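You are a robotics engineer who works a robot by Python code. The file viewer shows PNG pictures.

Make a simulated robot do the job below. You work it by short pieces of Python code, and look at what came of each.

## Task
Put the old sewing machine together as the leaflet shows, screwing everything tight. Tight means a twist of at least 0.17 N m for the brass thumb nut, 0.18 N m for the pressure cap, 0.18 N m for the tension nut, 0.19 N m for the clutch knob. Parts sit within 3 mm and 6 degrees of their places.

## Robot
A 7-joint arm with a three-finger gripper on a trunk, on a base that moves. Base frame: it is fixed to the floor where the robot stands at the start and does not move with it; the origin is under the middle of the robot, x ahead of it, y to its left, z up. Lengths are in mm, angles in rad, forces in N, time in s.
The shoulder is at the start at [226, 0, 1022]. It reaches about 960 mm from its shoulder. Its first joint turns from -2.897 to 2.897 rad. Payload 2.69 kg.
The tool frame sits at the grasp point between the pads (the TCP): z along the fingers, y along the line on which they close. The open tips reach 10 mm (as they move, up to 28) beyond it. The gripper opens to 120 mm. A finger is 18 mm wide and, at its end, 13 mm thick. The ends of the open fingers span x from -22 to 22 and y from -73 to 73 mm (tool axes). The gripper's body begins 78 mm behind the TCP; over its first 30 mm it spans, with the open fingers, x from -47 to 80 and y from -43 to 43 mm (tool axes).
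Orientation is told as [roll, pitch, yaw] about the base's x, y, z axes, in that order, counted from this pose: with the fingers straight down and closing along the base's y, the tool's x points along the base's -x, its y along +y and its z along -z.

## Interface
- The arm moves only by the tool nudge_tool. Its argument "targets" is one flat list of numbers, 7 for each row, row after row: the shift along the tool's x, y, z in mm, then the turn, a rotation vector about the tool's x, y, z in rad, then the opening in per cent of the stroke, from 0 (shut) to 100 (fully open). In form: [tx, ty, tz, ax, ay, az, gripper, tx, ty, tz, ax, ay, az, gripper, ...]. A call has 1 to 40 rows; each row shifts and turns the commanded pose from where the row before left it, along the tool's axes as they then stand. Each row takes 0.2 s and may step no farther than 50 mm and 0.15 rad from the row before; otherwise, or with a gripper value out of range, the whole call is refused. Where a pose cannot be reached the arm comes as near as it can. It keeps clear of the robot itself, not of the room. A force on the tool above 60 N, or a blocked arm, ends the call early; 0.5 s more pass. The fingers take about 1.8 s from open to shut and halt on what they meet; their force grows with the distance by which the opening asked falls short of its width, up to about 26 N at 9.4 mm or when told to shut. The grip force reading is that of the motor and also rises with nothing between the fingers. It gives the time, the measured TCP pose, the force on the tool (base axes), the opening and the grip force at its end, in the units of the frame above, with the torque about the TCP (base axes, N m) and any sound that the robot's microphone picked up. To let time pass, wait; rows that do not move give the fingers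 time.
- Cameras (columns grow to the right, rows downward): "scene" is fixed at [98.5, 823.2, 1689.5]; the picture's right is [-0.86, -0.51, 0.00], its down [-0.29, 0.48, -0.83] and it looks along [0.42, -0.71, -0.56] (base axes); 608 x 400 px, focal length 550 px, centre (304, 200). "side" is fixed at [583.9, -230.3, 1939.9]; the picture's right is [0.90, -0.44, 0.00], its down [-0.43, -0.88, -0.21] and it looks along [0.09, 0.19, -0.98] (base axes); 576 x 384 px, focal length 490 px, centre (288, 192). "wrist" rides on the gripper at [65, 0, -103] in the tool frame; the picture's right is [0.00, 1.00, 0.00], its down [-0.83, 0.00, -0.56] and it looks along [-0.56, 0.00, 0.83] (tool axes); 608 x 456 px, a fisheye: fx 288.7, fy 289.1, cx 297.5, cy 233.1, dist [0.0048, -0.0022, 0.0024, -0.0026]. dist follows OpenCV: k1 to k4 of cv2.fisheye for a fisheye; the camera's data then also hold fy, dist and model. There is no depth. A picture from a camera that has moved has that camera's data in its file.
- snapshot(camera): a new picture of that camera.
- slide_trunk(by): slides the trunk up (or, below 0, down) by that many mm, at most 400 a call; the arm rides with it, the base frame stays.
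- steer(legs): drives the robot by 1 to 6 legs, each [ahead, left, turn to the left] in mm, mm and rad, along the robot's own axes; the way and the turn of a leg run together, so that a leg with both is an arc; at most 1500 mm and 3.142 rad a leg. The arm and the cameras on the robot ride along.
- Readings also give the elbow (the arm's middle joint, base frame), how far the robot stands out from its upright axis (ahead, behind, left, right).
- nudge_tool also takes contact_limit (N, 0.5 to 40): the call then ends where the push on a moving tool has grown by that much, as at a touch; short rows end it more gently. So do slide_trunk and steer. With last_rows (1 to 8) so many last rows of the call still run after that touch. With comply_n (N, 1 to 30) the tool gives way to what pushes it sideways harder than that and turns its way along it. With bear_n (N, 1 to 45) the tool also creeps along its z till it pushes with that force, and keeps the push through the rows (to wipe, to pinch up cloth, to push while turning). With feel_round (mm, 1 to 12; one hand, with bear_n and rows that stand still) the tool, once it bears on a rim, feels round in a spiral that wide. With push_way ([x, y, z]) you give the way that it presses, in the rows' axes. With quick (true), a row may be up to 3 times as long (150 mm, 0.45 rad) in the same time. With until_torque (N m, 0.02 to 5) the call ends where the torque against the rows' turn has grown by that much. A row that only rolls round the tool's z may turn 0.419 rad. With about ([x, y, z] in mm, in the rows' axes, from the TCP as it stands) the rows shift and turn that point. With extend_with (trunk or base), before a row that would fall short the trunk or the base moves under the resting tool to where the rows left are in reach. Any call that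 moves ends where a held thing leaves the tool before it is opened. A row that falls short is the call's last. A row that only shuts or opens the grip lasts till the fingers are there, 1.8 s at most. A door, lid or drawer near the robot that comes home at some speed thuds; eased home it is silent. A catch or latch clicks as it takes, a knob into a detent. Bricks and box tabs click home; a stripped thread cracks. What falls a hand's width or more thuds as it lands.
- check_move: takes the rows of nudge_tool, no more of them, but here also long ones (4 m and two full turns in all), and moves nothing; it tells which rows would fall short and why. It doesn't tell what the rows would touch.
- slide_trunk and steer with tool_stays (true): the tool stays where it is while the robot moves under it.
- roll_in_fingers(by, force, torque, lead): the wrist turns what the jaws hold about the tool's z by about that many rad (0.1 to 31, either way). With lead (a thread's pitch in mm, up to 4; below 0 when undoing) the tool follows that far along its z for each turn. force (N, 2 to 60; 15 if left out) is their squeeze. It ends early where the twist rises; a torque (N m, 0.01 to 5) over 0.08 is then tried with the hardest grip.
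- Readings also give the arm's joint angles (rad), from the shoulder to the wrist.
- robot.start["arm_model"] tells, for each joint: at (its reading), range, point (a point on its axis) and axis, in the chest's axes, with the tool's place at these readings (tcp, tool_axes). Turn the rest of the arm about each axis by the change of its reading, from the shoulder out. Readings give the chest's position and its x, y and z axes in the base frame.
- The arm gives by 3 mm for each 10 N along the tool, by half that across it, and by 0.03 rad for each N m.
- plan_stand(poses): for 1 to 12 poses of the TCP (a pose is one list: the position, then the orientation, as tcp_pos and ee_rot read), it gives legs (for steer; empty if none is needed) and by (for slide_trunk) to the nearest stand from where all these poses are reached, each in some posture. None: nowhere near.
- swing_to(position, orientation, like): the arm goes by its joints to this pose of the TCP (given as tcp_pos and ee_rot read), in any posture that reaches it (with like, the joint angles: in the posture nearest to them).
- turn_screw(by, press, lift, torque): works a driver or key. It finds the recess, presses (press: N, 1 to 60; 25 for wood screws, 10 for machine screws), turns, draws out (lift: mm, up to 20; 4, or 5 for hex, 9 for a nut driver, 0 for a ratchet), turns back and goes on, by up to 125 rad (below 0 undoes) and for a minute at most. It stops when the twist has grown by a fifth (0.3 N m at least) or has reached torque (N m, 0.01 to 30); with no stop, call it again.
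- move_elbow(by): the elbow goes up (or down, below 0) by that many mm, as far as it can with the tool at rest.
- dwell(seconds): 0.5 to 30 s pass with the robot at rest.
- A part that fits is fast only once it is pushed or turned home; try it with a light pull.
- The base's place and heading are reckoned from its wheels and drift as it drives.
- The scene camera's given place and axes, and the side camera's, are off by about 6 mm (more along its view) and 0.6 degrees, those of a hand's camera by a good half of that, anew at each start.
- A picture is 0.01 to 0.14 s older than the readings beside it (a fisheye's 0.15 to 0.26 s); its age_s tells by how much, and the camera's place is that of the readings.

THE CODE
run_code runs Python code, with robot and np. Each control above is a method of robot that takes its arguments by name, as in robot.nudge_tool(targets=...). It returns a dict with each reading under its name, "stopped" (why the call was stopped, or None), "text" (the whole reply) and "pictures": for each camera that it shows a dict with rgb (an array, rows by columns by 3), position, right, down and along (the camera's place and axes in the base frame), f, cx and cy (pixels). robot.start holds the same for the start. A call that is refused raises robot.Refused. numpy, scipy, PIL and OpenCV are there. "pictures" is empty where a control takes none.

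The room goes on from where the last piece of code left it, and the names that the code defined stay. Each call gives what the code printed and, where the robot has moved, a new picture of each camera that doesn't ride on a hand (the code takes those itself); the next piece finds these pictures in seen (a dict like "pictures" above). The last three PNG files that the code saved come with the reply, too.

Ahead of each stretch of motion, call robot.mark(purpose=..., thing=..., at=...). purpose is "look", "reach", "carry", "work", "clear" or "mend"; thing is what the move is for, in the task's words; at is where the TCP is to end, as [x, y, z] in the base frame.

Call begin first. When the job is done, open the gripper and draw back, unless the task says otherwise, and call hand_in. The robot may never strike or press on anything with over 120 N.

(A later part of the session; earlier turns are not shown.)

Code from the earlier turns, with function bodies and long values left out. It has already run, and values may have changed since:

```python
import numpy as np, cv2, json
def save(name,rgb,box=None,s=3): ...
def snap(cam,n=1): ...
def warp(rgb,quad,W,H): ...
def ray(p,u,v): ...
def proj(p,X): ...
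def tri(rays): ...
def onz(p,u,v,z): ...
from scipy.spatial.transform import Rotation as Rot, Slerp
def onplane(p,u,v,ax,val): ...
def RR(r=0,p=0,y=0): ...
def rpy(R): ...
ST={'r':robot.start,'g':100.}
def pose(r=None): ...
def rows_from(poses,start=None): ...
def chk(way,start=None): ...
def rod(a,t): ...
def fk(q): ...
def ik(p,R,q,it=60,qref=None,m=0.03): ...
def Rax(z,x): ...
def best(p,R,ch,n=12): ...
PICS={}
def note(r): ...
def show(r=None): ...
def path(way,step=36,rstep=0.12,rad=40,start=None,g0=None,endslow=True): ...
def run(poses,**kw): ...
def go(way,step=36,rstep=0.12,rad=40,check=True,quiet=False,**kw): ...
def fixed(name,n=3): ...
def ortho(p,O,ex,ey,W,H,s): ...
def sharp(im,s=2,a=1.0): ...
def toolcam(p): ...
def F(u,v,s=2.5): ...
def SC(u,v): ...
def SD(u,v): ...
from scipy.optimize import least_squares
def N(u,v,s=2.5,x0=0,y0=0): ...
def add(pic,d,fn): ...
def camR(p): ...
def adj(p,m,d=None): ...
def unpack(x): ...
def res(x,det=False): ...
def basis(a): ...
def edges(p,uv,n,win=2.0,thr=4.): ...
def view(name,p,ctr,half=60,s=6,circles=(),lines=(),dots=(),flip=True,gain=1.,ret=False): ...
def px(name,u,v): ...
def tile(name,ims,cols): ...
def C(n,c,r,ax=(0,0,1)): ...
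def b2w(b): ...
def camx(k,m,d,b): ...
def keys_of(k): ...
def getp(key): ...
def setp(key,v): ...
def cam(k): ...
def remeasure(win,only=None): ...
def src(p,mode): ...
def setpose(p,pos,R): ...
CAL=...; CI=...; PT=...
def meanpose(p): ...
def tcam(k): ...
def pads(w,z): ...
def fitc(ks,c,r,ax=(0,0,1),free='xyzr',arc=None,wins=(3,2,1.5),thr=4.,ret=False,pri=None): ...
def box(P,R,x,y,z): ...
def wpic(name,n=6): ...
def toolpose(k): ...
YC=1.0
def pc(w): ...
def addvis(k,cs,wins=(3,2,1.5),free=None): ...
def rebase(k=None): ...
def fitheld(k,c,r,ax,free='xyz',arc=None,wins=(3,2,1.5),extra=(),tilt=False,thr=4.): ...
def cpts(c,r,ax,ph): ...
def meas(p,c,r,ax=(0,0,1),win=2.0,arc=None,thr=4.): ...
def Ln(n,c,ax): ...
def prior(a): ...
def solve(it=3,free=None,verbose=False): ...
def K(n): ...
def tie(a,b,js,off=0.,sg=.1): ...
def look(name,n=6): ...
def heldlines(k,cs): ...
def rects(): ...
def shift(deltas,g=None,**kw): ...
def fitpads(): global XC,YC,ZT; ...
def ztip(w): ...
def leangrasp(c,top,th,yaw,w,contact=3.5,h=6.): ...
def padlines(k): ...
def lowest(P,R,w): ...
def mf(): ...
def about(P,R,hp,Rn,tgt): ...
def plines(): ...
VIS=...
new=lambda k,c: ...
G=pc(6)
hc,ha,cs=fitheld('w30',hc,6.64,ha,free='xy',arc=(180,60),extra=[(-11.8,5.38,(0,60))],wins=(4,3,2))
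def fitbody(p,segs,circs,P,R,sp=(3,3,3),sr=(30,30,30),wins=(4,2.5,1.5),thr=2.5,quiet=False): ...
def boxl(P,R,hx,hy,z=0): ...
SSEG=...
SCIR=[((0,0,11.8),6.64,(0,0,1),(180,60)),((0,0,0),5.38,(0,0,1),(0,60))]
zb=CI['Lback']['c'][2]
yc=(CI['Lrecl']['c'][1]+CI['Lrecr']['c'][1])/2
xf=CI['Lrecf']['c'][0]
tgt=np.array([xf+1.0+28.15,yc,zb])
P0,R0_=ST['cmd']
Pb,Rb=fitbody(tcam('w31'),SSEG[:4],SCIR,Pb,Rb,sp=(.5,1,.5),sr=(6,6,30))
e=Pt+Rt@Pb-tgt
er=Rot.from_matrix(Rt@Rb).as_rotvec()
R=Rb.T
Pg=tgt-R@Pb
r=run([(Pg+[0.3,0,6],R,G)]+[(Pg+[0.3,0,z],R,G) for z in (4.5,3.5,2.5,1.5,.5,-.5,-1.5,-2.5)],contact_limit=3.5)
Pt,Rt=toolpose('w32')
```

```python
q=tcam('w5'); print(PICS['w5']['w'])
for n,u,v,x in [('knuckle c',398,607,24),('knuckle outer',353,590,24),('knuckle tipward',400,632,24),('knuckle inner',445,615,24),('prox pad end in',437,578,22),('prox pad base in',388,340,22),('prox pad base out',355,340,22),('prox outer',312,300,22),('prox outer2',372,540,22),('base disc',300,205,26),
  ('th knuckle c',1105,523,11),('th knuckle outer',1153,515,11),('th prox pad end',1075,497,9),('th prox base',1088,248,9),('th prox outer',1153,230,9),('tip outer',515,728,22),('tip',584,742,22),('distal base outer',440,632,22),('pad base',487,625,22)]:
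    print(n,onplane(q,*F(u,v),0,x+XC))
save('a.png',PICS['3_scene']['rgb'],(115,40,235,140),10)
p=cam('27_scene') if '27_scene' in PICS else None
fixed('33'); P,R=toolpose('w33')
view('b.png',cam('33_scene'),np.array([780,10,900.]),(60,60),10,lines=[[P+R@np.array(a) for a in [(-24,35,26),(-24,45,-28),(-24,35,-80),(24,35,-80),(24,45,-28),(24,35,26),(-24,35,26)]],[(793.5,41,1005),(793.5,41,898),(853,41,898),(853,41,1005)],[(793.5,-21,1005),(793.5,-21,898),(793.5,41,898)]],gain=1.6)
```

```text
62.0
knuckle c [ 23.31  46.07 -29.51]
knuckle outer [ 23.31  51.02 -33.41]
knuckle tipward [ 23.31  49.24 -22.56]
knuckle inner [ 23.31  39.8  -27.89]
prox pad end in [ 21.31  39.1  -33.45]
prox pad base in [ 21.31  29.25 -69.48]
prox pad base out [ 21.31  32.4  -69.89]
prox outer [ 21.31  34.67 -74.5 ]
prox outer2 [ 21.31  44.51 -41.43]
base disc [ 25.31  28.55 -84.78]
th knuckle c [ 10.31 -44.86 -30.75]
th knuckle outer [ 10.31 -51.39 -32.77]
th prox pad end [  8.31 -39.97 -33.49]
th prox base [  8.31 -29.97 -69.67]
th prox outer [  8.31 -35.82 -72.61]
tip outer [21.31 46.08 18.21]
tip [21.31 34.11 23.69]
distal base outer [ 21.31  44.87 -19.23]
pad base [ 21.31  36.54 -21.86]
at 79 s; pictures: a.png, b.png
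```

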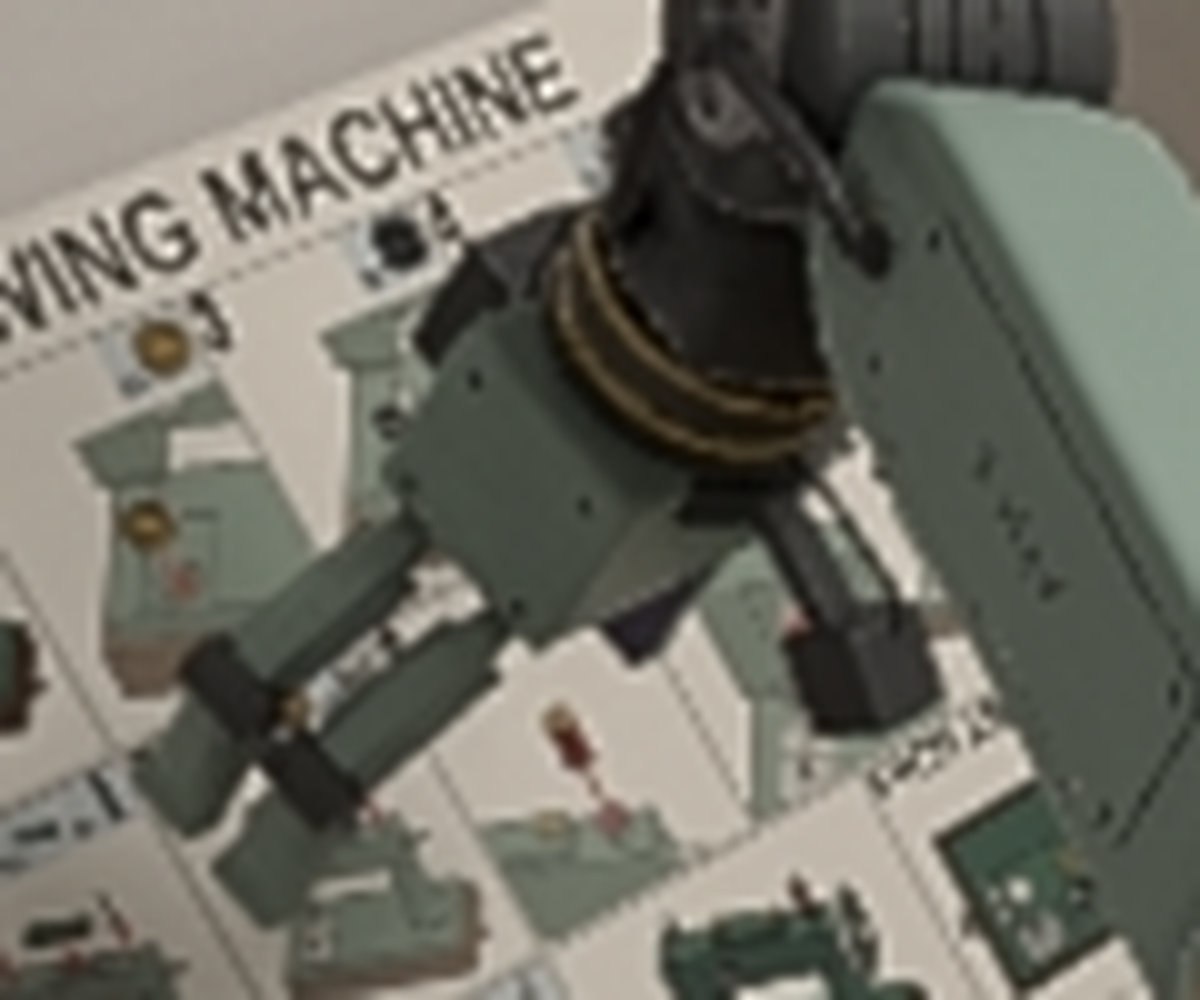

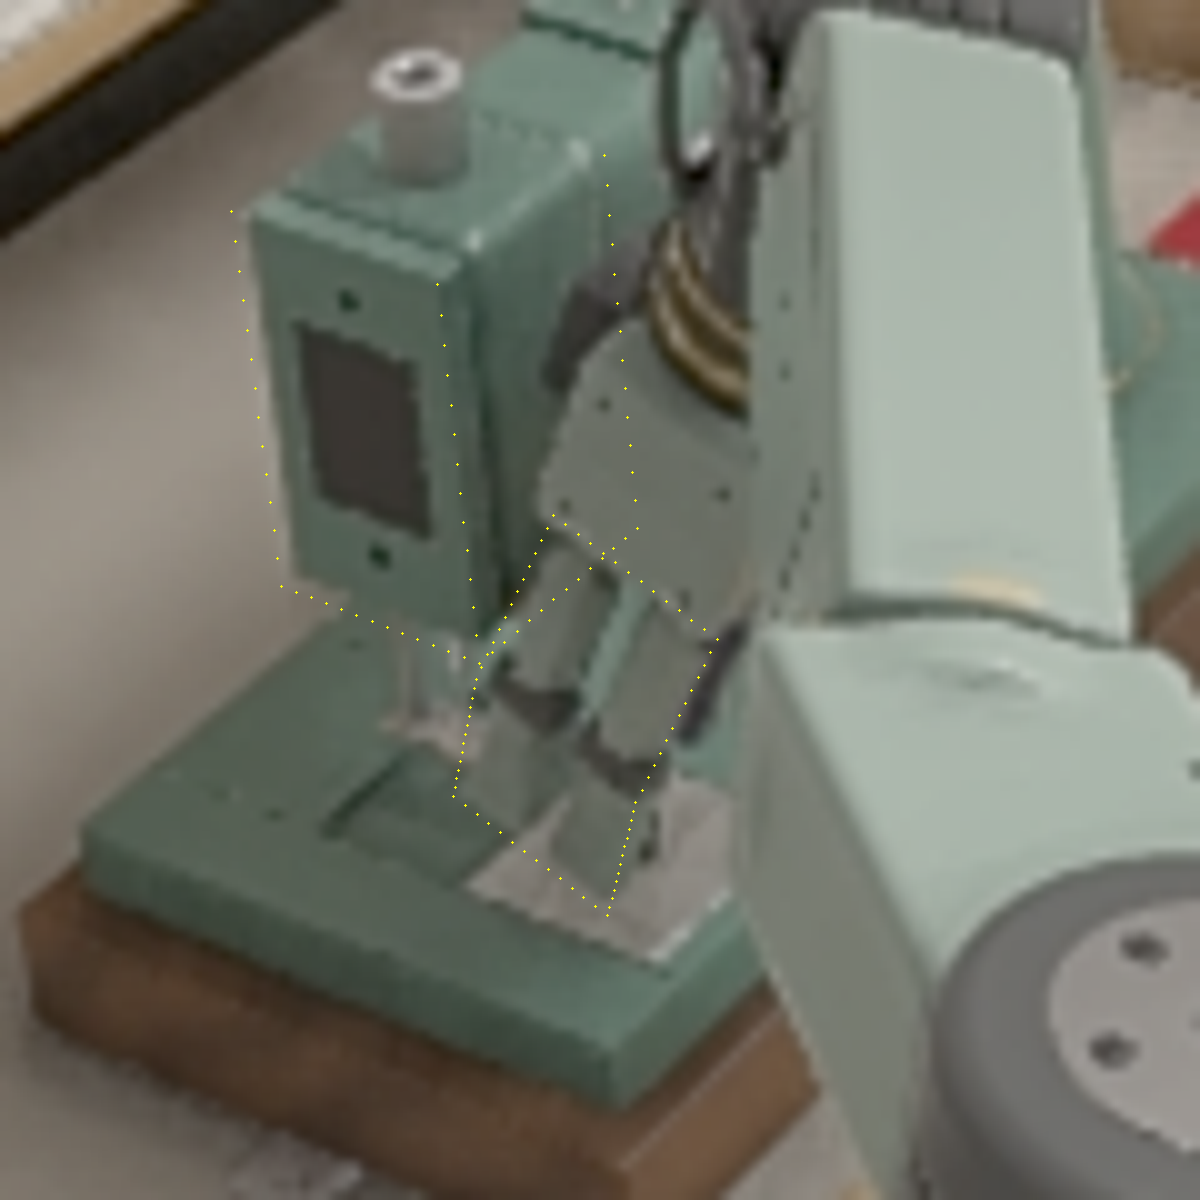

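```python
def gridbox(x,y,z,s=4):
    g=[np.linspace(a,b,max(2,int(abs(b-a)/s)+1)) for a,b in (x,y,z)]; G_=np.stack(np.meshgrid(*g,indexing='ij'),-1)
    m=np.zeros(G_.shape[:3],bool); m[[0,-1]]=True; m[:,[0,-1]]=True; m[:,:,[0,-1]]=True; return G_[m]
def handpts(w):
    zt=ztip(w); H={}
    for nm,x0,x1,s in (('f1',4,22,1),('f2',-22,-4,1),('th',-9,9,-1)):
        d=gridbox((x0,x1),(w/2+.5,w/2+13.5),(zt-50,zt),3); d[:,2]+=np.where(d[:,2]>zt-.1,2.3*(d[:,1]-w/2)/13,0)
        a=np.linspace(0,2*np.pi,12); k=np.array([(x,w/2+14.5+7.5*np.cos(t),zt-55+7.5*np.sin(t)) for x in np.linspace(x0-1,x1+1,5) for t in a])
        pr=np.array([(x,(1-t)*(w/2+7+u*13)+t*(24+u*13),(1-t)*(zt-58)+t*-84) for x in np.linspace(x0,x1,4) for u in (0,.5,1) for t in np.linspace(0,1,16)])
        for n2,A in (('tip',d),('knuckle',k),('prox',pr)): A=A.copy(); A[:,1]*=s; H[nm+n2]=A+[XC,YC,0]
    H['body']=gridbox((-28,28),(-43,43),(-135,-78)); H['box']=gridbox((-47,-28),(-20,20),(-130,-87)); H['cam']=gridbox((50,82),(-16,16),(-130,-90))
    a=np.linspace(0,2*np.pi,24); H['flange']=np.array([(40*np.cos(t),40*np.sin(t),z) for t in a for z in np.linspace(-135,-200,8)])
    u=np.random.default_rng(0).normal(size=(300,3)); H['wrist']=u/np.linalg.norm(u,axis=1)[:,None]*66+[0,0,-235]
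    return H
def sdbox(X,lo,hi,r=0):
    lo=np.array(lo,float)+r;hi=np.array(hi,float)-r; q=np.maximum(lo-X,X-hi); return np.linalg.norm(np.maximum(q,0),axis=1)+np.minimum(q.max(1),0)-r
def sdcyl(X,c,r,a0,a1,ax=2):
    o=[i for i in range(3) if i!=ax]; q=np.c_[np.linalg.norm(X[:,o]-np.array(c,float),axis=1)-r,np.maximum(a0-X[:,ax],X[:,ax]-a1)]
    return np.linalg.norm(np.maximum(q,0),axis=1)+np.minimum(q.max(1),0)
OBS={'head':lambda X:sdbox(X,(793.5,-21,898),(853,39,1009),3),'arm':lambda X:sdbox(X,(797,-255,945),(850,-21,1005),5),'column':lambda X:sdcyl(X,(823,-222),45,820,950),
 'bed':lambda X:sdbox(X,(741,-283,760),(906,69,822.1)),'base':lambda X:sdbox(X,(728,-296,760),(918,82,802)),'tstud':lambda X:sdcyl(X,(-62,973),3,760,797,0),
 'foot':lambda X:sdbox(X,(819,1,837),(845,17,900)),'sknob':lambda X:sdcyl(X,(779.5,8),7,820,834),'board':lambda X:sdbox(X,(512,-386,750),(701,174,767.5)),
 'pin':lambda X:np.minimum(sdcyl(X,(596,-131.6),3.2,767,838),sdcyl(X,(596,-131.6),13,767,783)),'pspring':lambda X:np.minimum(sdcyl(X,(595.8,-78),4,767,802),sdcyl(X,(595.8,-78),10.5,767,781)),
 'spool':lambda X:sdcyl(X,(596.5,-207.6),15,767,807.5),'cover':lambda X:sdbox(X,(642,-87,767),(686,34,784.2)),'clutch':lambda X:sdcyl(X,(595,-22),20,767,780),'cap':lambda X:sdcyl(X,(596,33),15,767,788),
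 'disc1':lambda X:sdcyl(X,(542.5,-83),15,767,780),'disc2':lambda X:sdcyl(X,(545,-133),15,767,780),'felt':lambda X:sdcyl(X,(536.5,-17.5),16,767,780),'tspr':lambda X:sdcyl(X,(541.5,-181),10,767,779),'tnut':lambda X:sdcyl(X,(544,-219.5),14,767,779),
 'nutA':lambda X:sdcyl(X,(589,139.5),12.3,767,778),'nutB':lambda X:sdcyl(X,(606,92),12.3,767,778),'wheel':lambda X:sdcyl(X,(593.5,-318.6),61,767,794),'face':lambda X:sdbox(X,(636,58,767),(691,160,785))}
def clear(P,R,w,lim=12,skip=()):
    out=[]
    for hn,A in handpts(w).items():
        X=P+A@R.T
        for on,f in OBS.items():
            if on in skip: continue
            d=f(X).min()
            if d<lim: out.append((round(float(d),1),hn,on))
    return sorted(out)[:7]
def plategrip(th,ph,xc,d,w=62):
    """pose of the tool relative to the plate (origin: middle of the top face): lower finger's pad corner xc ahead of the front edge, d under the top"""
    R=Rot.from_rotvec([ph,0,0]).as_matrix()@RR(0,-th,0)
    c1=R@np.array([22+XC,w/2+YC,ztip(w)]); c2=R@np.array([9+XC,-w/2+YC,ztip(w)])
    P=np.array([-21.2+xc-c1[0],-(c1[1]+c2[1])/2,-d-c1[2]]); return P,R,(P+c1,P+c2)
Npick=np.array([(CI['Nf']['c'][0]+CI['Nb']['c'][0])/2,(CI['Nl']['c'][1]+CI['Nr']['c'][1])/2,780.]); Nput=np.array([830.3,yc,zb])
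for th,ph in ((.74,.135),(.8,.145),(.86,.155)):
    P,R,cs_=plategrip(th,ph,1.0,5.0); print(th,ph,cs_)
    print('  pick',clear(Npick+P,R,70)); print('  put ',clear(Nput+P+[0,0,7.5],R,62)); print('  put+',clear(Nput+P+[0,0,11.5],R,62)[:3])
```

```text
0.74 0.135 (array([-20.2 ,  31.31,  -5.  ]), array([-10.6 , -31.31,  -4.66]))
  pick [(1.4, 'f1tip', 'cover'), (4.5, 'thtip', 'board'), (6.9, 'thknuckle', 'spool'), (8.8, 'f1tip', 'board'), (9.0, 'thprox', 'spool'), (10.2, 'f2tip', 'cover')]
  put  [(-4.1, 'f2prox', 'head'), (-0.7, 'thtip', 'bed'), (0.5, 'f2knuckle', 'head'), (2.5, 'f1tip', 'bed'), (6.7, 'f2tip', 'head'), (8.2, 'box', 'head')]
  put+ [(-4.3, 'f2prox', 'head'), (-1.4, 'f2knuckle', 'head'), (2.8, 'f2tip', 'head')]
0.8 0.145 (array([-20.2 ,  31.35,  -5.  ]), array([-11.14, -31.35,  -4.73]))
  pick [(1.4, 'f1tip', 'cover'), (3.1, 'thknuckle', 'spool'), (4.3, 'thtip', 'board'), (5.3, 'thprox', 'spool'), (8.8, 'f1tip', 'board'), (10.9, 'thtip', 'spool'), (11.6, 'f2tip', 'cover')]
  put  [(-1.0, 'f2prox', 'head'), (-0.8, 'thtip', 'bed'), (0.1, 'f2knuckle', 'head'), (2.5, 'f1tip', 'bed'), (6.8, 'f2tip', 'head')]
  put+ [(-3.2, 'f2prox', 'head'), (-2.1, 'f2knuckle', 'head'), (2.9, 'f2tip', 'head')]
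0.86 0.155 (array([-20.2 ,  31.39,  -5.  ]), array([-11.72, -31.39,  -4.84]))
  pick [(-0.0, 'thknuckle', 'spool'), (1.4, 'f1tip', 'cover'), (2.0, 'thprox', 'spool'), (4.1, 'thtip', 'board'), (8.8, 'f1tip', 'board'), (8.9, 'thtip', 'spool')]
  put  [(-0.9, 'thtip', 'bed'), (1.3, 'f2knuckle', 'head'), (2.1, 'f2prox', 'head'), (2.5, 'f1tip', 'bed'), (7.2, 'f2tip', 'head')]
  put+ [(-2.1, 'f2knuckle', 'head'), (-1.1, 'f2prox', 'head'), (3.1, 'thtip', 'bed')]
at 79 s; pictures: none, as the robot has not moved
```

```python
def plategrip2(th,ph,xc,d,yaw,L,w):
    R=Rot.from_rotvec([ph,0,0]).as_matrix()@RR(0,-th,0)
    c1=R@np.array([22+XC,w/2+YC,ztip(w)]); c2=R@np.array([9+XC,-w/2+YC,ztip(w)])
    P=np.array([-L/2+xc-c1[0],-(c1[1]+c2[1])/2,-d-c2[2]]); Z=Rot.from_rotvec([0,0,yaw]).as_matrix()
    low=min((P+A@R.T)[:,2].min() for A in handpts(w).values())
    return Z@P,Z@R,low,(P+c1)[2]
for yaw,L,w,ths,phs,xcs in ((0,42.4,62,(.68,.74,.8),(.05,.09),(-4,-1)),(-np.pi/2,62,42.4,(.5,.6,.7),(.09,),(4,12))):
  for th in ths:
    for ph in phs:
      for xc in xcs:
        P,R,low,fz=plategrip2(th,ph,xc,4.5,yaw,L,w)
        print(round(yaw,1),th,ph,xc,'low %.1f f %.1f'%(low,fz),'pick',clear(Npick+P,R,w+8,8,('board',))[:2],'put',clear(Nput+P+[0,0,-low+.5],R,w,12,('bed',))[:3])
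```

```text
0 0.68 0.05 -4 low -10.7 f -9.6 pick [(1.6, 'f1tip', 'cover'), (3.3, 'f2tip', 'cover')] put [(0.7, 'f2prox', 'head'), (5.4, 'box', 'head'), (5.7, 'f2knuckle', 'head')]
0 0.68 0.05 -1 low -10.7 f -9.6 pick [(1.5, 'f1tip', 'cover'), (3.3, 'f2tip', 'cover')] put [(-0.7, 'f2prox', 'head'), (2.4, 'box', 'head'), (5.7, 'f2knuckle', 'head')]
0 0.68 0.09 -4 low -7.7 f -7.1 pick [(1.6, 'f1tip', 'cover'), (6.2, 'f2tip', 'cover')] put [(-2.1, 'f2prox', 'head'), (3.7, 'f2knuckle', 'head'), (5.4, 'box', 'head')]
0 0.68 0.09 -1 low -7.7 f -7.1 pick [(1.4, 'f1tip', 'cover'), (6.2, 'f2tip', 'cover')] put [(-3.2, 'f2prox', 'head'), (2.4, 'box', 'head'), (3.7, 'f2knuckle', 'head')]
0 0.74 0.05 -4 low -11.2 f -10.2 pick [(1.6, 'f1tip', 'cover'), (3.8, 'f2tip', 'cover')] put [(2.8, 'f2prox', 'head'), (5.8, 'f2knuckle', 'head'), (7.8, 'f2tip', 'head')]
0 0.74 0.05 -1 low -11.2 f -10.2 pick [(1.5, 'f1tip', 'cover'), (3.8, 'f2tip', 'cover')] put [(1.5, 'f2prox', 'head'), (5.8, 'f2knuckle', 'head'), (7.8, 'f2tip', 'head')]
0 0.74 0.09 -4 low -8.2 f -7.7 pick [(1.6, 'f1tip', 'cover'), (5.7, 'thknuckle', 'spool')] put [(0.4, 'f2prox', 'head'), (3.9, 'f2knuckle', 'head'), (8.3, 'f2tip', 'head')]
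0 0.74 0.09 -1 low -8.2 f -7.7 pick [(1.4, 'f1tip', 'cover'), (6.8, 'f2tip', 'cover')] put [(-0.9, 'f2prox', 'head'), (3.9, 'f2knuckle', 'head'), (8.3, 'f2tip', 'head')]
0 0.8 0.05 -4 low -11.7 f -10.7 pick [(1.6, 'f1tip', 'cover'), (4.1, 'thknuckle', 'spool')] put [(5.4, 'f2prox', 'head'), (6.2, 'f2knuckle', 'head'), (8.1, 'f2tip', 'head')]
0 0.8 0.05 -1 low -11.7 f -10.7 pick [(1.5, 'f1tip', 'cover'), (4.3, 'f2tip', 'cover')] put [(3.7, 'f2prox', 'head'), (6.2, 'f2knuckle', 'head'), (8.1, 'f2tip', 'head')]
0 0.8 0.09 -4 low -8.7 f -8.2 pick [(1.6, 'f1tip', 'cover'), (2.8, 'thknuckle', 'spool')] put [(3.8, 'f2prox', 'head'), (4.4, 'f2knuckle', 'head'), (8.6, 'f2tip', 'head')]
0 0.8 0.09 -1 low -8.7 f -8.2 pick [(1.4, 'f1tip', 'cover'), (4.2, 'thknuckle', 'spool')] put [(1.9, 'f2prox', 'head'), (4.3, 'f2knuckle', 'head'), (8.6, 'f2tip', 'head')]
-1.6 0.5 0.09 4 low -7.8 f -6.9 pick [] put [(-9.2, 'box', 'head'), (-4.1, 'f2prox', 'head'), (2.0, 'f2knuckle', 'head')]
-1.6 0.5 0.09 12 low -7.8 f -6.9 pick [] put [(-17.2, 'box', 'head'), (-5.8, 'f2prox', 'head'), (-4.8, 'body', 'head')]
-1.6 0.6 0.09 4 low -8.7 f -8.0 pick [] put [(-1.9, 'f2prox', 'head'), (1.8, 'f2knuckle', 'head'), (2.7, 'f2tip', 'foot')]
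-1.6 0.6 0.09 12 low -8.7 f -8.0 pick [] put [(-4.0, 'box', 'head'), (-3.5, 'f2prox', 'head'), (1.8, 'f2knuckle', 'head')]
-1.6 0.7 0.09 4 low -9.6 f -9.0 pick [] put [(2.8, 'f2knuckle', 'head'), (3.2, 'f2tip', 'foot'), (3.3, 'f2prox', 'head')]
-1.6 0.7 0.09 12 low -9.6 f -9.0 pick [] put [(-1.8, 'f2prox', 'head'), (1.9, 'f2knuckle', 'head'), (2.4, 'f2tip', 'foot')]
at 79 s; pictures: none, as the robot has not moved
```

```python
def pathclear(ps,lim=8,skip=(),sub=2):
    out=[]; prev=(ST['cmd'][0],ST['cmd'][1],ST['g'])
    for i,(P,R,g) in enumerate(ps):
        for t in np.arange(1,sub+1)/sub:
            Rm=prev[1]@Rot.from_rotvec(t*Rot.from_matrix(prev[1].T@R).as_rotvec()).as_matrix()
            c=clear(prev[0]+t*(P-prev[0]),Rm,1.2*max(g,prev[2]),lim,skip)
            if c: out.append((i,c[0]))
        prev=(P,R,g)
    return out
Pr,Rr,low,fz=plategrip2(.78,.075,-2,4.6,0,42.4,62); print(low,fz)
P=Npick+Pr; R=Rr
addvis('w33',[('Lleft',(745,790)),('Lback',[(-135,-75),(15,38),(-35,-3)]),('Lrecb',[(22,34),(-21,-3)]),('Lrecb2',[(22,34),(-21,-3)])],wins=(4,2.5,1.5))
Ps,Rs=fitbody(cam('w33'),[SSEG[0],((-26,-31,0),(0,-31,0)),((-26,31,0),(-8,31,0)),((28.1,-22,0),(28.1,22,0))],SCIR,tgt+[-1,-1,0],np.eye(3),sp=(2,2,.3),sr=(3,3,30)); print(Ps,Ps-tgt)
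rebase('w33'); P0,R0_=ST['cmd']
way=[(P0+[-60,0,35],RR(0,-0.5,0),pc(55)),(P+[5,20,85],R,pc(68)),(P+[0,0,45],R,pc(68)),(P+[0,0,14],R,pc(68))]
print(pathclear(path(way,rad=40),12))
robot.mark(purpose='reach',thing='needle plate',at=list(P))
go(way,rad=40)
look('w34')
al=[(CI[n]['c'],CI[n]['r']) for n in ('pin_o','spool_o','spool_h','cov1','cov2')]
view('a.png',cam('w34'),(304,190),(250,170),3,al,plines()[1:]+padlines('w34'),gain=1.5)
```

```text
-9.752954232748898 -9.071288995946237
w33 d [-0.11 -0.58 -0.05  0.46 -0.72 -0.69] [('Lleft', 33, 0.09), ('Lback', 51, 0.06), ('Lrecb', 20, 0.05), ('Lrecb2', 19, 0.1)]
  body shift [ 0.02 -1.18 -0.34] turn mrad [-0.07  4.75 -1.41] res [(40, 0.29), (20, 0.0), (14, -0.08), (35, -0.04), (11, -0.06), (9, 0.11)]
[779.22   6.59 821.78] [-0.98 -2.18 -0.34]
[(9, (7.1, 'f1tip', 'cover')), (9, (2.5, 'f1tip', 'cover'))]
t 81.3 tcp [640.6, -135.7, 813.2] rot [0.107, -0.779, -0.073] F [0.5, 0.0, -0.1] T [0.0, -0.03, 0.0] w 67.8 gf 0.0 stop None
   q [-0.675, 1.763, 1.782, 2.505, 2.358, 1.593, 1.255] elb [524.0, 194.7, 1079.4] chest [126.7, -0.2, 1019.2]
    ["joints allow a turn about the tool's z of: [1.92, -4.887]"]
   err [ 1.86  3.72 -1.74] [ 1.07 -1.86  2.18]
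at 82 s; pictures: scene, side, a.png
```

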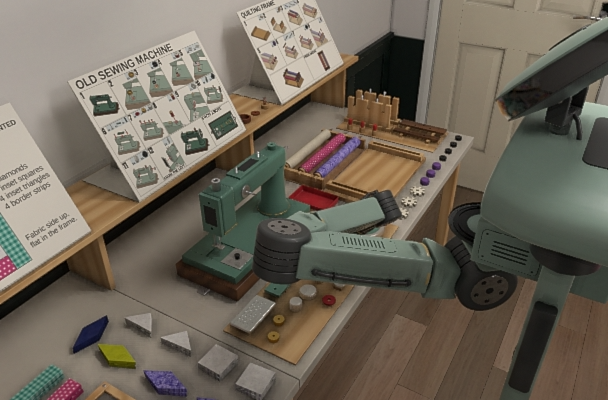

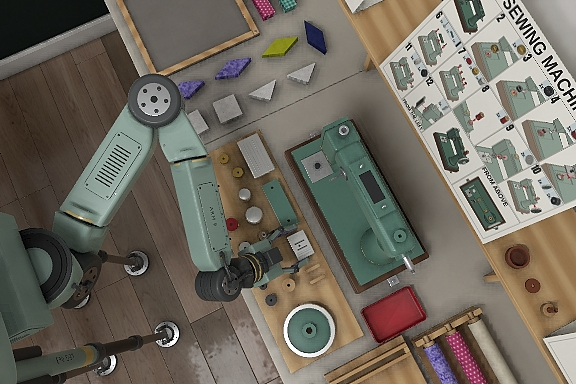

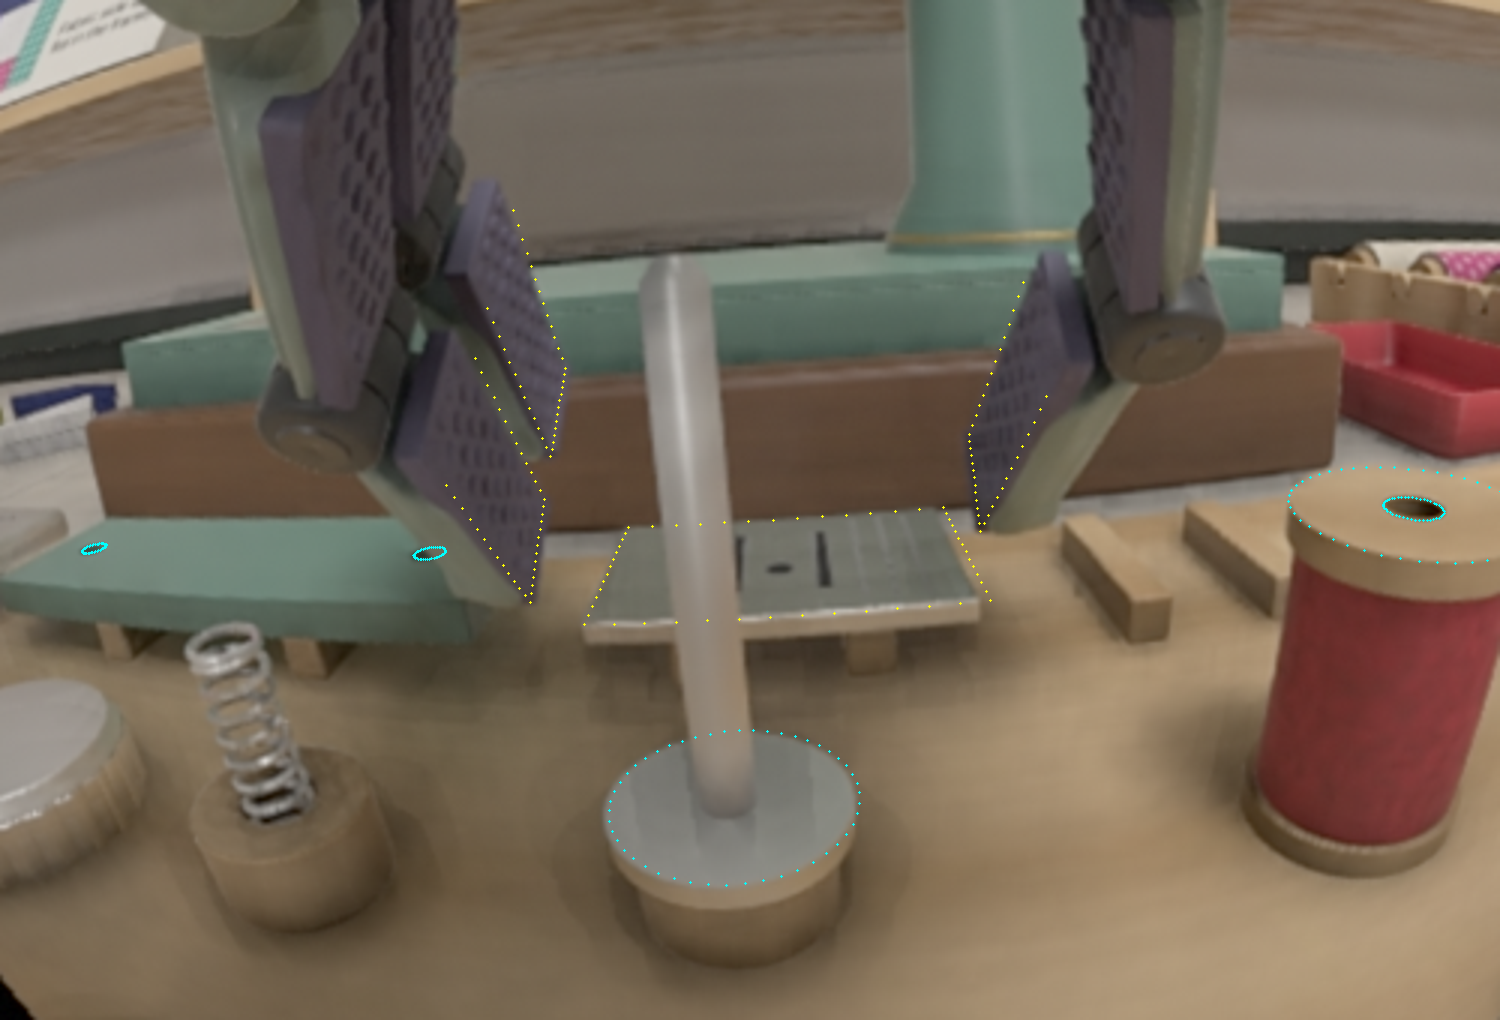

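```python
VIS[:]=[v for v in VIS if not (v[1]=='Nr' and v[0] in('w27',))]
CI['Nr']['c'][1]=-167.5
addvis('w34',['spool_h',('spool_o',(-140,50)),('pin_o',(0,150)),'cov1',('Nb',[(-165,-142),(-120,-108)]),('Nl',(646,683)),('Nr',(646,683))],wins=(4,2.5,1.5))
VIS.append(('w34','Nf',[(-165,-136),(-120,-108)]))
remeasure(1.5,lambda k,c:k=='w34' or c=='Nr'); sd=solve(3,verbose=True); fitpads(); print(CAL['m'],CAL['d']['w34'])
for n in 'Nf Nb Nl Nr cov2 pin_o spool_o'.split(): print(n,CI[n]['c'])
Npick=np.array([(CI['Nf']['c'][0]+CI['Nb']['c'][0])/2,(CI['Nl']['c'][1]+CI['Nr']['c'][1])/2,CI['Nf']['c'][2]])
Pr,Rr,low,fz=plategrip2(.78,.075,-2,4.6,0,42.4,62); P=Npick+Pr; R=Rr
Pt,Rt=toolpose('w34'); print(Npick,P-Pt,Rot.from_matrix(R@Rt.T).as_rotvec()*1000, Pt-ST['cmd'][0])
print(clear(Pt,Rt,68,8)); print(clear(P+[0,-.7,0],R,68,8))
```

```text
w34 d [ 0.57 -0.56 -0.27  2.1  -0.1  -0.08] [('spool_h', 21, 0.2), ('spool_o', 23, 0.37), ('pin_o', 75, 0.13), ('cov1', 12, 0.07), ('Nb', 25, 0.18), ('Nl', 15, 0.44), ('Nr', 14, 0.12)]
[('w19', 'bob_b', 12, 0.61), ('w22', 'Lleft', 26, 0.92), ('w34', 'Nf', 36, 1.17), ('w27', 'bedc', 2, 1.04), ('w31', 'recfl', 2, 1.24)]
pads [-0.73  0.08 25.91  1.59] rms 0.36
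[-3.05  0.37  2.1  -1.71  9.29 -3.28] [ 0.12 -0.17 -0.16  0.63 -0.08 -0.99]
Nf [642.87   0.   779.86]
Nb [685.19   0.   779.9 ]
Nl [   0.   -105.36  779.8 ]
Nr [   0.   -167.36  779.87]
cov2 [664.18 -71.21 783.89]
pin_o [ 596.26 -131.35  781.98]
spool_o [ 596.4  -207.67  807.2 ]
[ 664.03 -136.36  779.86] [ -2.22  -2.79 -12.51] [-1.76  0.83 -0.57] [ 2.    3.67 -1.49]
[(-0.8, 'f1tip', 'cover')]
[(2.3, 'f1tip', 'cover'), (3.3, 'f1tip', 'board'), (5.3, 'thtip', 'board'), (5.5, 'thknuckle', 'spool'), (6.1, 'f2tip', 'cover')]
at 82 s; pictures: none, as the robot has not moved
```

```python
rebase('w34'); d=P+[0,-.7,0]-Pt
print(robot.check_move(targets=rows_from([(P,R,57)]))['text'])
shift([(d[0],d[1],-1),(0,0,-2),(0,0,-2),(0,0,-2)],contact_limit=3.5)
look('w35'); print(mf())
NV=['spool_h',('pin_o',(0,150)),'cov1',('Nb',[(-165,-142),(-120,-108)]),('Nl',(646,683)),('Nr',(646,683))]
addvis('w35',NV,wins=(4,2.5,1.5))
Pt,Rt=toolpose('w35'); print(P-Pt,Rot.from_matrix(R@Rt.T).as_rotvec()*1000,Pt-ST['cmd'][0]); print(clear(Pt,Rt,68,8))
view('a.png',cam('w35'),Npick,(160,90),5,al,plines()[1:]+padlines('w35'),gain=1.5)
```

```text
every row is in reach
t 83.1 tcp [638.0, -139.7, 806.2] rot [0.106, -0.777, -0.074] F [0.0, 1.0, -0.5] T [0.01, 0.01, 0.01] w 67.8 gf 0.1 stop None
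   q [-0.653, 1.752, 1.799, 2.501, 2.372, 1.604, 1.237] elb [528.5, 187.0, 1074.2] chest [126.7, -0.2, 1019.2]
    ["joints allow a turn about the tool's z of: [1.92, -4.887]"]
[ 0.   -0.15  0.18]
w35 d [ 0.27 -0.75  0.82  0.58 -1.82  0.3 ] [('spool_h', 21, 0.19), ('pin_o', 75, 0.1), ('cov1', 12, 0.13), ('Nb', 21, 0.12), ('Nl', 13, 0.3), ('Nr', 12, 0.16)]
[ 0.38  1.7  -6.04] [-1.68  0.3  -1.32] [-0.38 -1.    0.53]
[(3.2, 'f1tip', 'cover')]
at 84 s; pictures: scene, side, a.png
```

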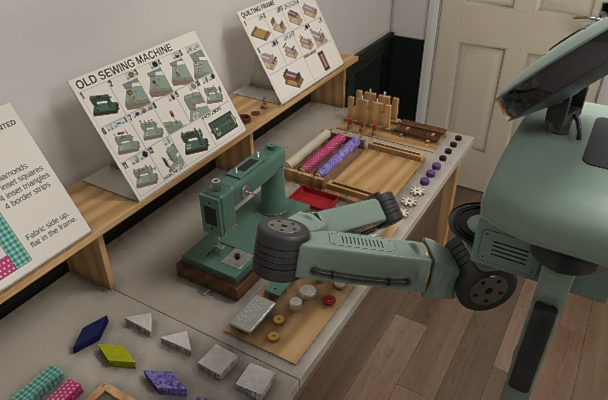

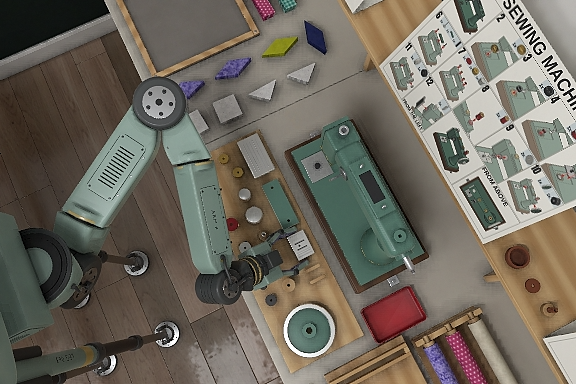

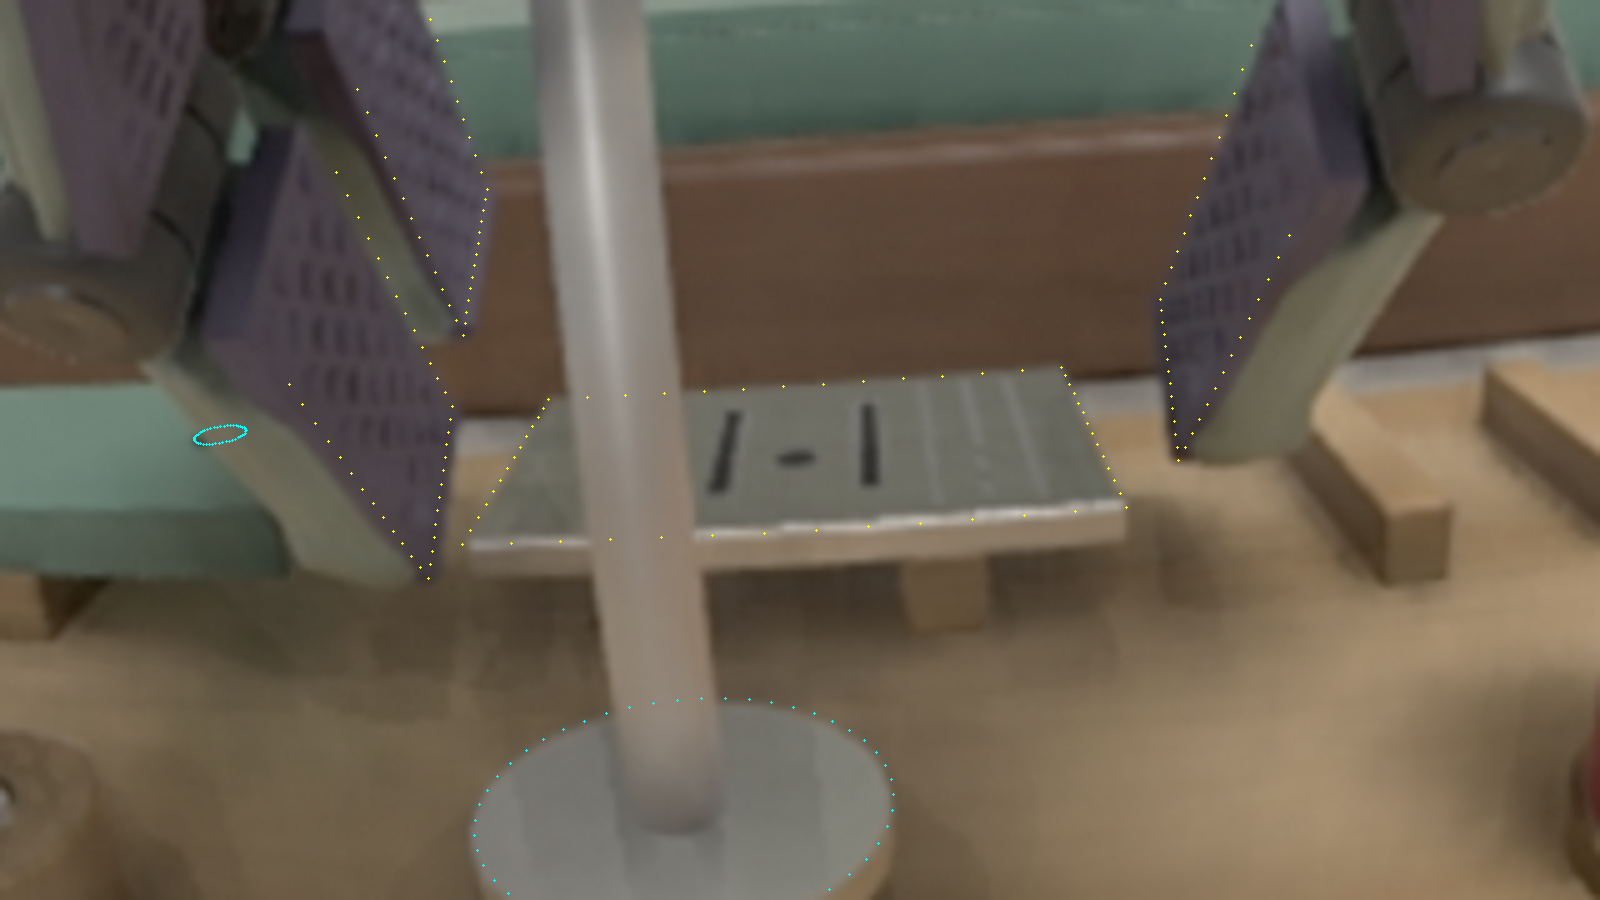

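```python
rebase('w35'); d=P-Pt; G=pc(54)
r=shift([(d[0],d[1]*.7,-2),(0,d[1]*.3,-2),(0,0,d[2]+4)],contact_limit=3.5)
shift([(0,0,0,G),(0,0,0,G)])
look('w36'); print(mf()); addvis('w36',['spool_h',('pin_o',(0,150)),'cov1'],wins=(4,2.5,1.5))
Pt,Rt=toolpose('w36'); print(P-Pt)
NSEG=[((21.2,-28,0),(21.2,-4,0)),((21.2,19,0),(21.2,28,0)),((-8,-31,0),(19,-31,0)),((-8,31,0),(19,31,0)),((-21.2,-28,-3.7),(-21.2,4,-3.7)),((-21.2,18,-3.7),(-21.2,28,-3.7))]
NCIR=[((-3.2,0,0),2.3,(0,0,1),None)]
Pb,Rb=fitbody(tcam('w36'),NSEG,[],Rt.T@(Npick-Pt),Rt.T,sp=(1,2,1),sr=(15,15,20)); print(Pt+Rt@Pb-Npick)
robot.mark(purpose='carry',thing='needle plate',at=list(Nput+Pr+[0,0,10]))
shift([(0,0,2),(0,0,4),(0,0,5)])
look('w37'); print(mf())
Pb2,Rb2=fitbody(tcam('w37'),NSEG,[],Pb,Rb,sp=(1,2,1),sr=(30,60,30))
tile('a.png',[view('x',tcam(k),Pb,(110,60),7,[],boxl(Pb,Rb,21.2,31)+boxl(Pb,Rb,21.2,31,-3.7),gain=1.5,ret=True) for k in ('w36','w37')],1)
```

```text
t 84.6 tcp [637.9, -137.7, 802.8] rot [0.107, -0.775, -0.075] F [0.0, 0.5, 0.1] T [-0.01, 0.0, 0.0] w 67.8 gf 0.1 stop None
   q [-0.654, 1.747, 1.819, 2.501, 2.389, 1.597, 1.234] elb [531.5, 188.3, 1075.0] chest [126.7, -0.2, 1019.2]
    ["joints allow a turn about the tool's z of: [2.094, -4.887]"]
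t 85.5 tcp [637.8, -137.7, 802.8] rot [0.107, -0.775, -0.075] F [-0.7, 0.5, -0.6] T [0.05, -0.01, -0.03] w 62.1 gf 18.9 stop None
   q [-0.654, 1.747, 1.819, 2.501, 2.389, 1.599, 1.232] elb [527.9, 190.9, 1074.4] chest [126.7, -0.2, 1019.2]
    ['mean force: [0.11, 0.27, -0.19]', "joints allow a turn about the tool's z of: [2.094, -4.887]"]
[-0.37 -0.09  0.32]
w36 d [ 0.49 -0.8  -1.28  1.16 -0.01  0.8 ] [('spool_h', 21, 0.12), ('pin_o', 75, 0.11), ('cov1', 12, 0.11)]
[ 0.38 -0.18 -0.25]
  body shift [-0.36 -0.26  0.44] turn mrad [-0.3   4.57  4.55] res [(20, -0.01), (3, 0.04), (7, 0.01), (9, 0.01), (35, -0.04), (10, 0.07)]
[ 0.57 -0.25 -0.08]
t 87.0 tcp [638.8, -137.6, 810.3] rot [0.107, -0.776, -0.073] F [-0.3, 0.9, -0.8] T [-0.01, 0.03, 0.02] w 62.1 gf 18.6 stop None
   q [-0.663, 1.763, 1.787, 2.505, 2.358, 1.597, 1.243] elb [527.4, 191.6, 1077.6] chest [126.7, -0.2, 1019.2]
    ["joints allow a turn about the tool's z of: [1.92, -4.887]"]
[ 0.31 -0.31 -1.1 ]
  body shift [-0.04  0.08  0.09] turn mrad [-0.09 -3.07 -6.  ] res [(20, -0.07), (4, 0.13), (8, -0.02), (9, -0.01), (34, 0.01), (10, -0.01)]
at 88 s; pictures: scene, side, a.png
```

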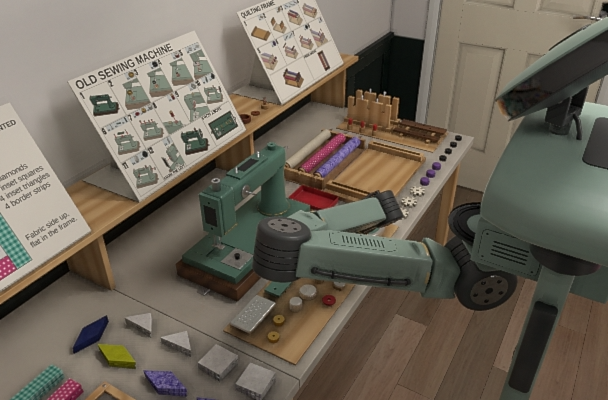

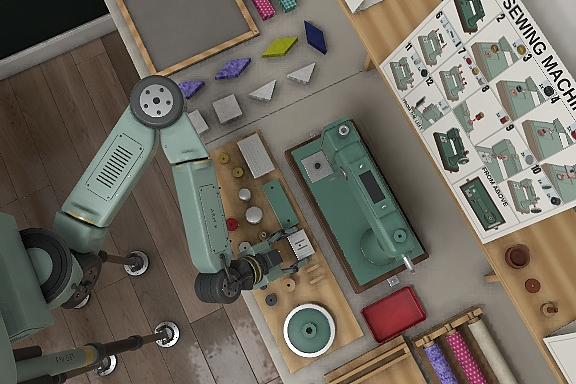

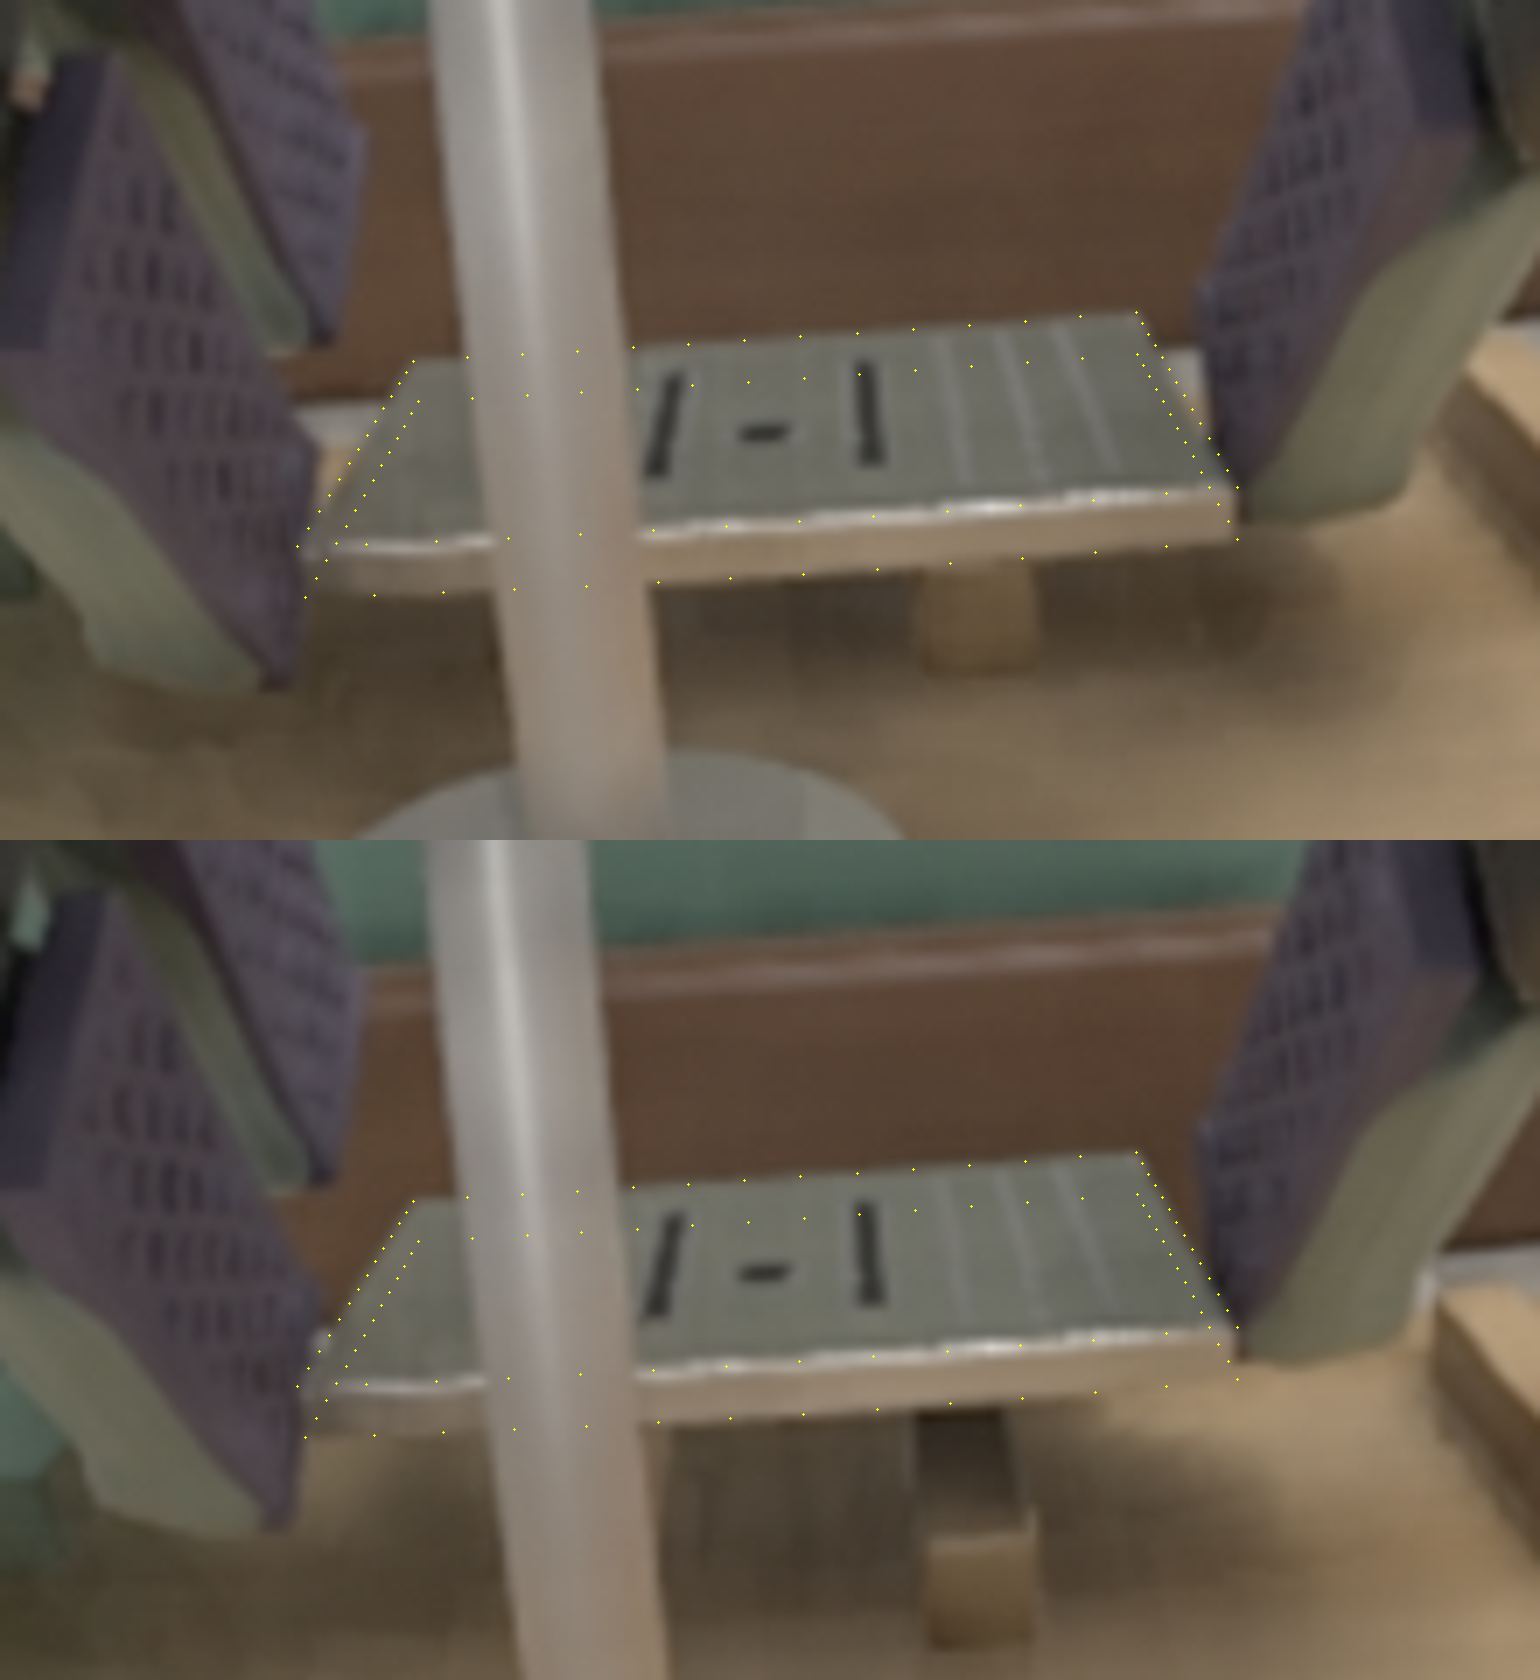

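```python
Pb,Rb=(Pb+Pb2)/2,Rb2
def platepose(xf,zf,al,y=None):
    Q=Rot.from_rotvec([0,al,0]).as_matrix(); c=np.array([xf,yc if y is None else y,zf])-Q@np.array([-21.2,0,-3.7]); R=Q@Rb.T
    return c-R@Pb,R
def plateclear(P,R):
    X=P+(Pb+gridbox((-21.2,21.2),(-31,31),(-3.7,0),2)@Rb.T)@R.T
    return {n:round(float(OBS[n](X).min()),1) for n in ('sknob','foot','bed')}
OBS['foot']=lambda X:sdbox(X,(819,1,837.5),(845,17,900))
stages=[(755,848,.2),(775,839.5,.2),(789,836.6,.19),(799,833,.12),(808.7,829,.03)]
for s_ in stages:
    P,R=platepose(*s_); print(s_,plateclear(P,R),clear(P,R,62,8))
addvis('w37',['spool_h',('pin_o',(0,150)),'cov1'],wins=(4,2.5,1.5)); rebase('w37'); P0,R0_=ST['cmd']
P,R=platepose(*stages[0])
way=[(P0+[0,0,72],R0_,G),(P+[-50,-5,18],R,G),(P+[-12,0,4],R,G),(P,R,G)]
print(pathclear(path(way,rad=30),10))
go(way,rad=30,step=30)
look('w38'); Pt,Rt=toolpose('w38'); print(Pt-P)
view('a.png',cam('w38'),np.array([800,9,835.]),(160,120),5,[],rects()+boxl(Pt+Rt@Pb,Rt@Rb,21.2,31),gain=1.6)
```

```text
(755, 848, 0.2) {'sknob': 7.5, 'foot': 21.7, 'bed': 17.5} []
(775, 839.5, 0.2) {'sknob': 3.1, 'foot': 3.3, 'bed': 9.0} []
(789, 836.6, 0.19) {'sknob': 3.6, 'foot': 3.0, 'bed': 6.5} [(1.0, 'f2tip', 'head'), (4.2, 'f2knuckle', 'head'), (6.2, 'f2prox', 'head')]
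(799, 833, 0.12) {'sknob': 12.5, 'foot': 3.2, 'bed': 5.8} [(3.1, 'f2knuckle', 'head'), (3.1, 'f2prox', 'head'), (3.2, 'f2tip', 'head'), (5.5, 'f1tip', 'bed'), (6.5, 'thtip', 'bed')]
(808.7, 829, 0.03) {'sknob': 22.2, 'foot': 5.1, 'bed': 5.6} [(1.3, 'f1tip', 'bed'), (1.6, 'f2prox', 'head'), (3.2, 'thtip', 'bed'), (4.3, 'f2knuckle', 'head'), (7.5, 'f2tip', 'head')]
w37 d [-0.27 -0.75  0.69  0.24 -0.5   0.15] [('spool_h', 21, 0.19), ('pin_o', 74, 0.07), ('cov1', 12, 0.14)]
[(0, (9.5, 'f1tip', 'cover'))]
t 90.3 tcp [753.9, 5.1, 872.6] rot [0.091, -0.584, -0.062] F [-0.3, 0.0, -0.3] T [0.0, 0.01, 0.01] w 62.1 gf 18.6 stop None
   q [-1.075, 1.766, 1.534, 2.162, 1.951, 1.293, 1.99] elb [424.4, 293.1, 1091.4] chest [125.9, -0.3, 1019.0]
    ["joints allow a turn about the tool's z of: [1.047, -5.411]"]
   err [-0.86 -1.83 -1.04] [-1.37 -6.77  0.51]
[-1.13 -1.69 -0.69]
at 91 s; pictures: scene, side, a.png
```

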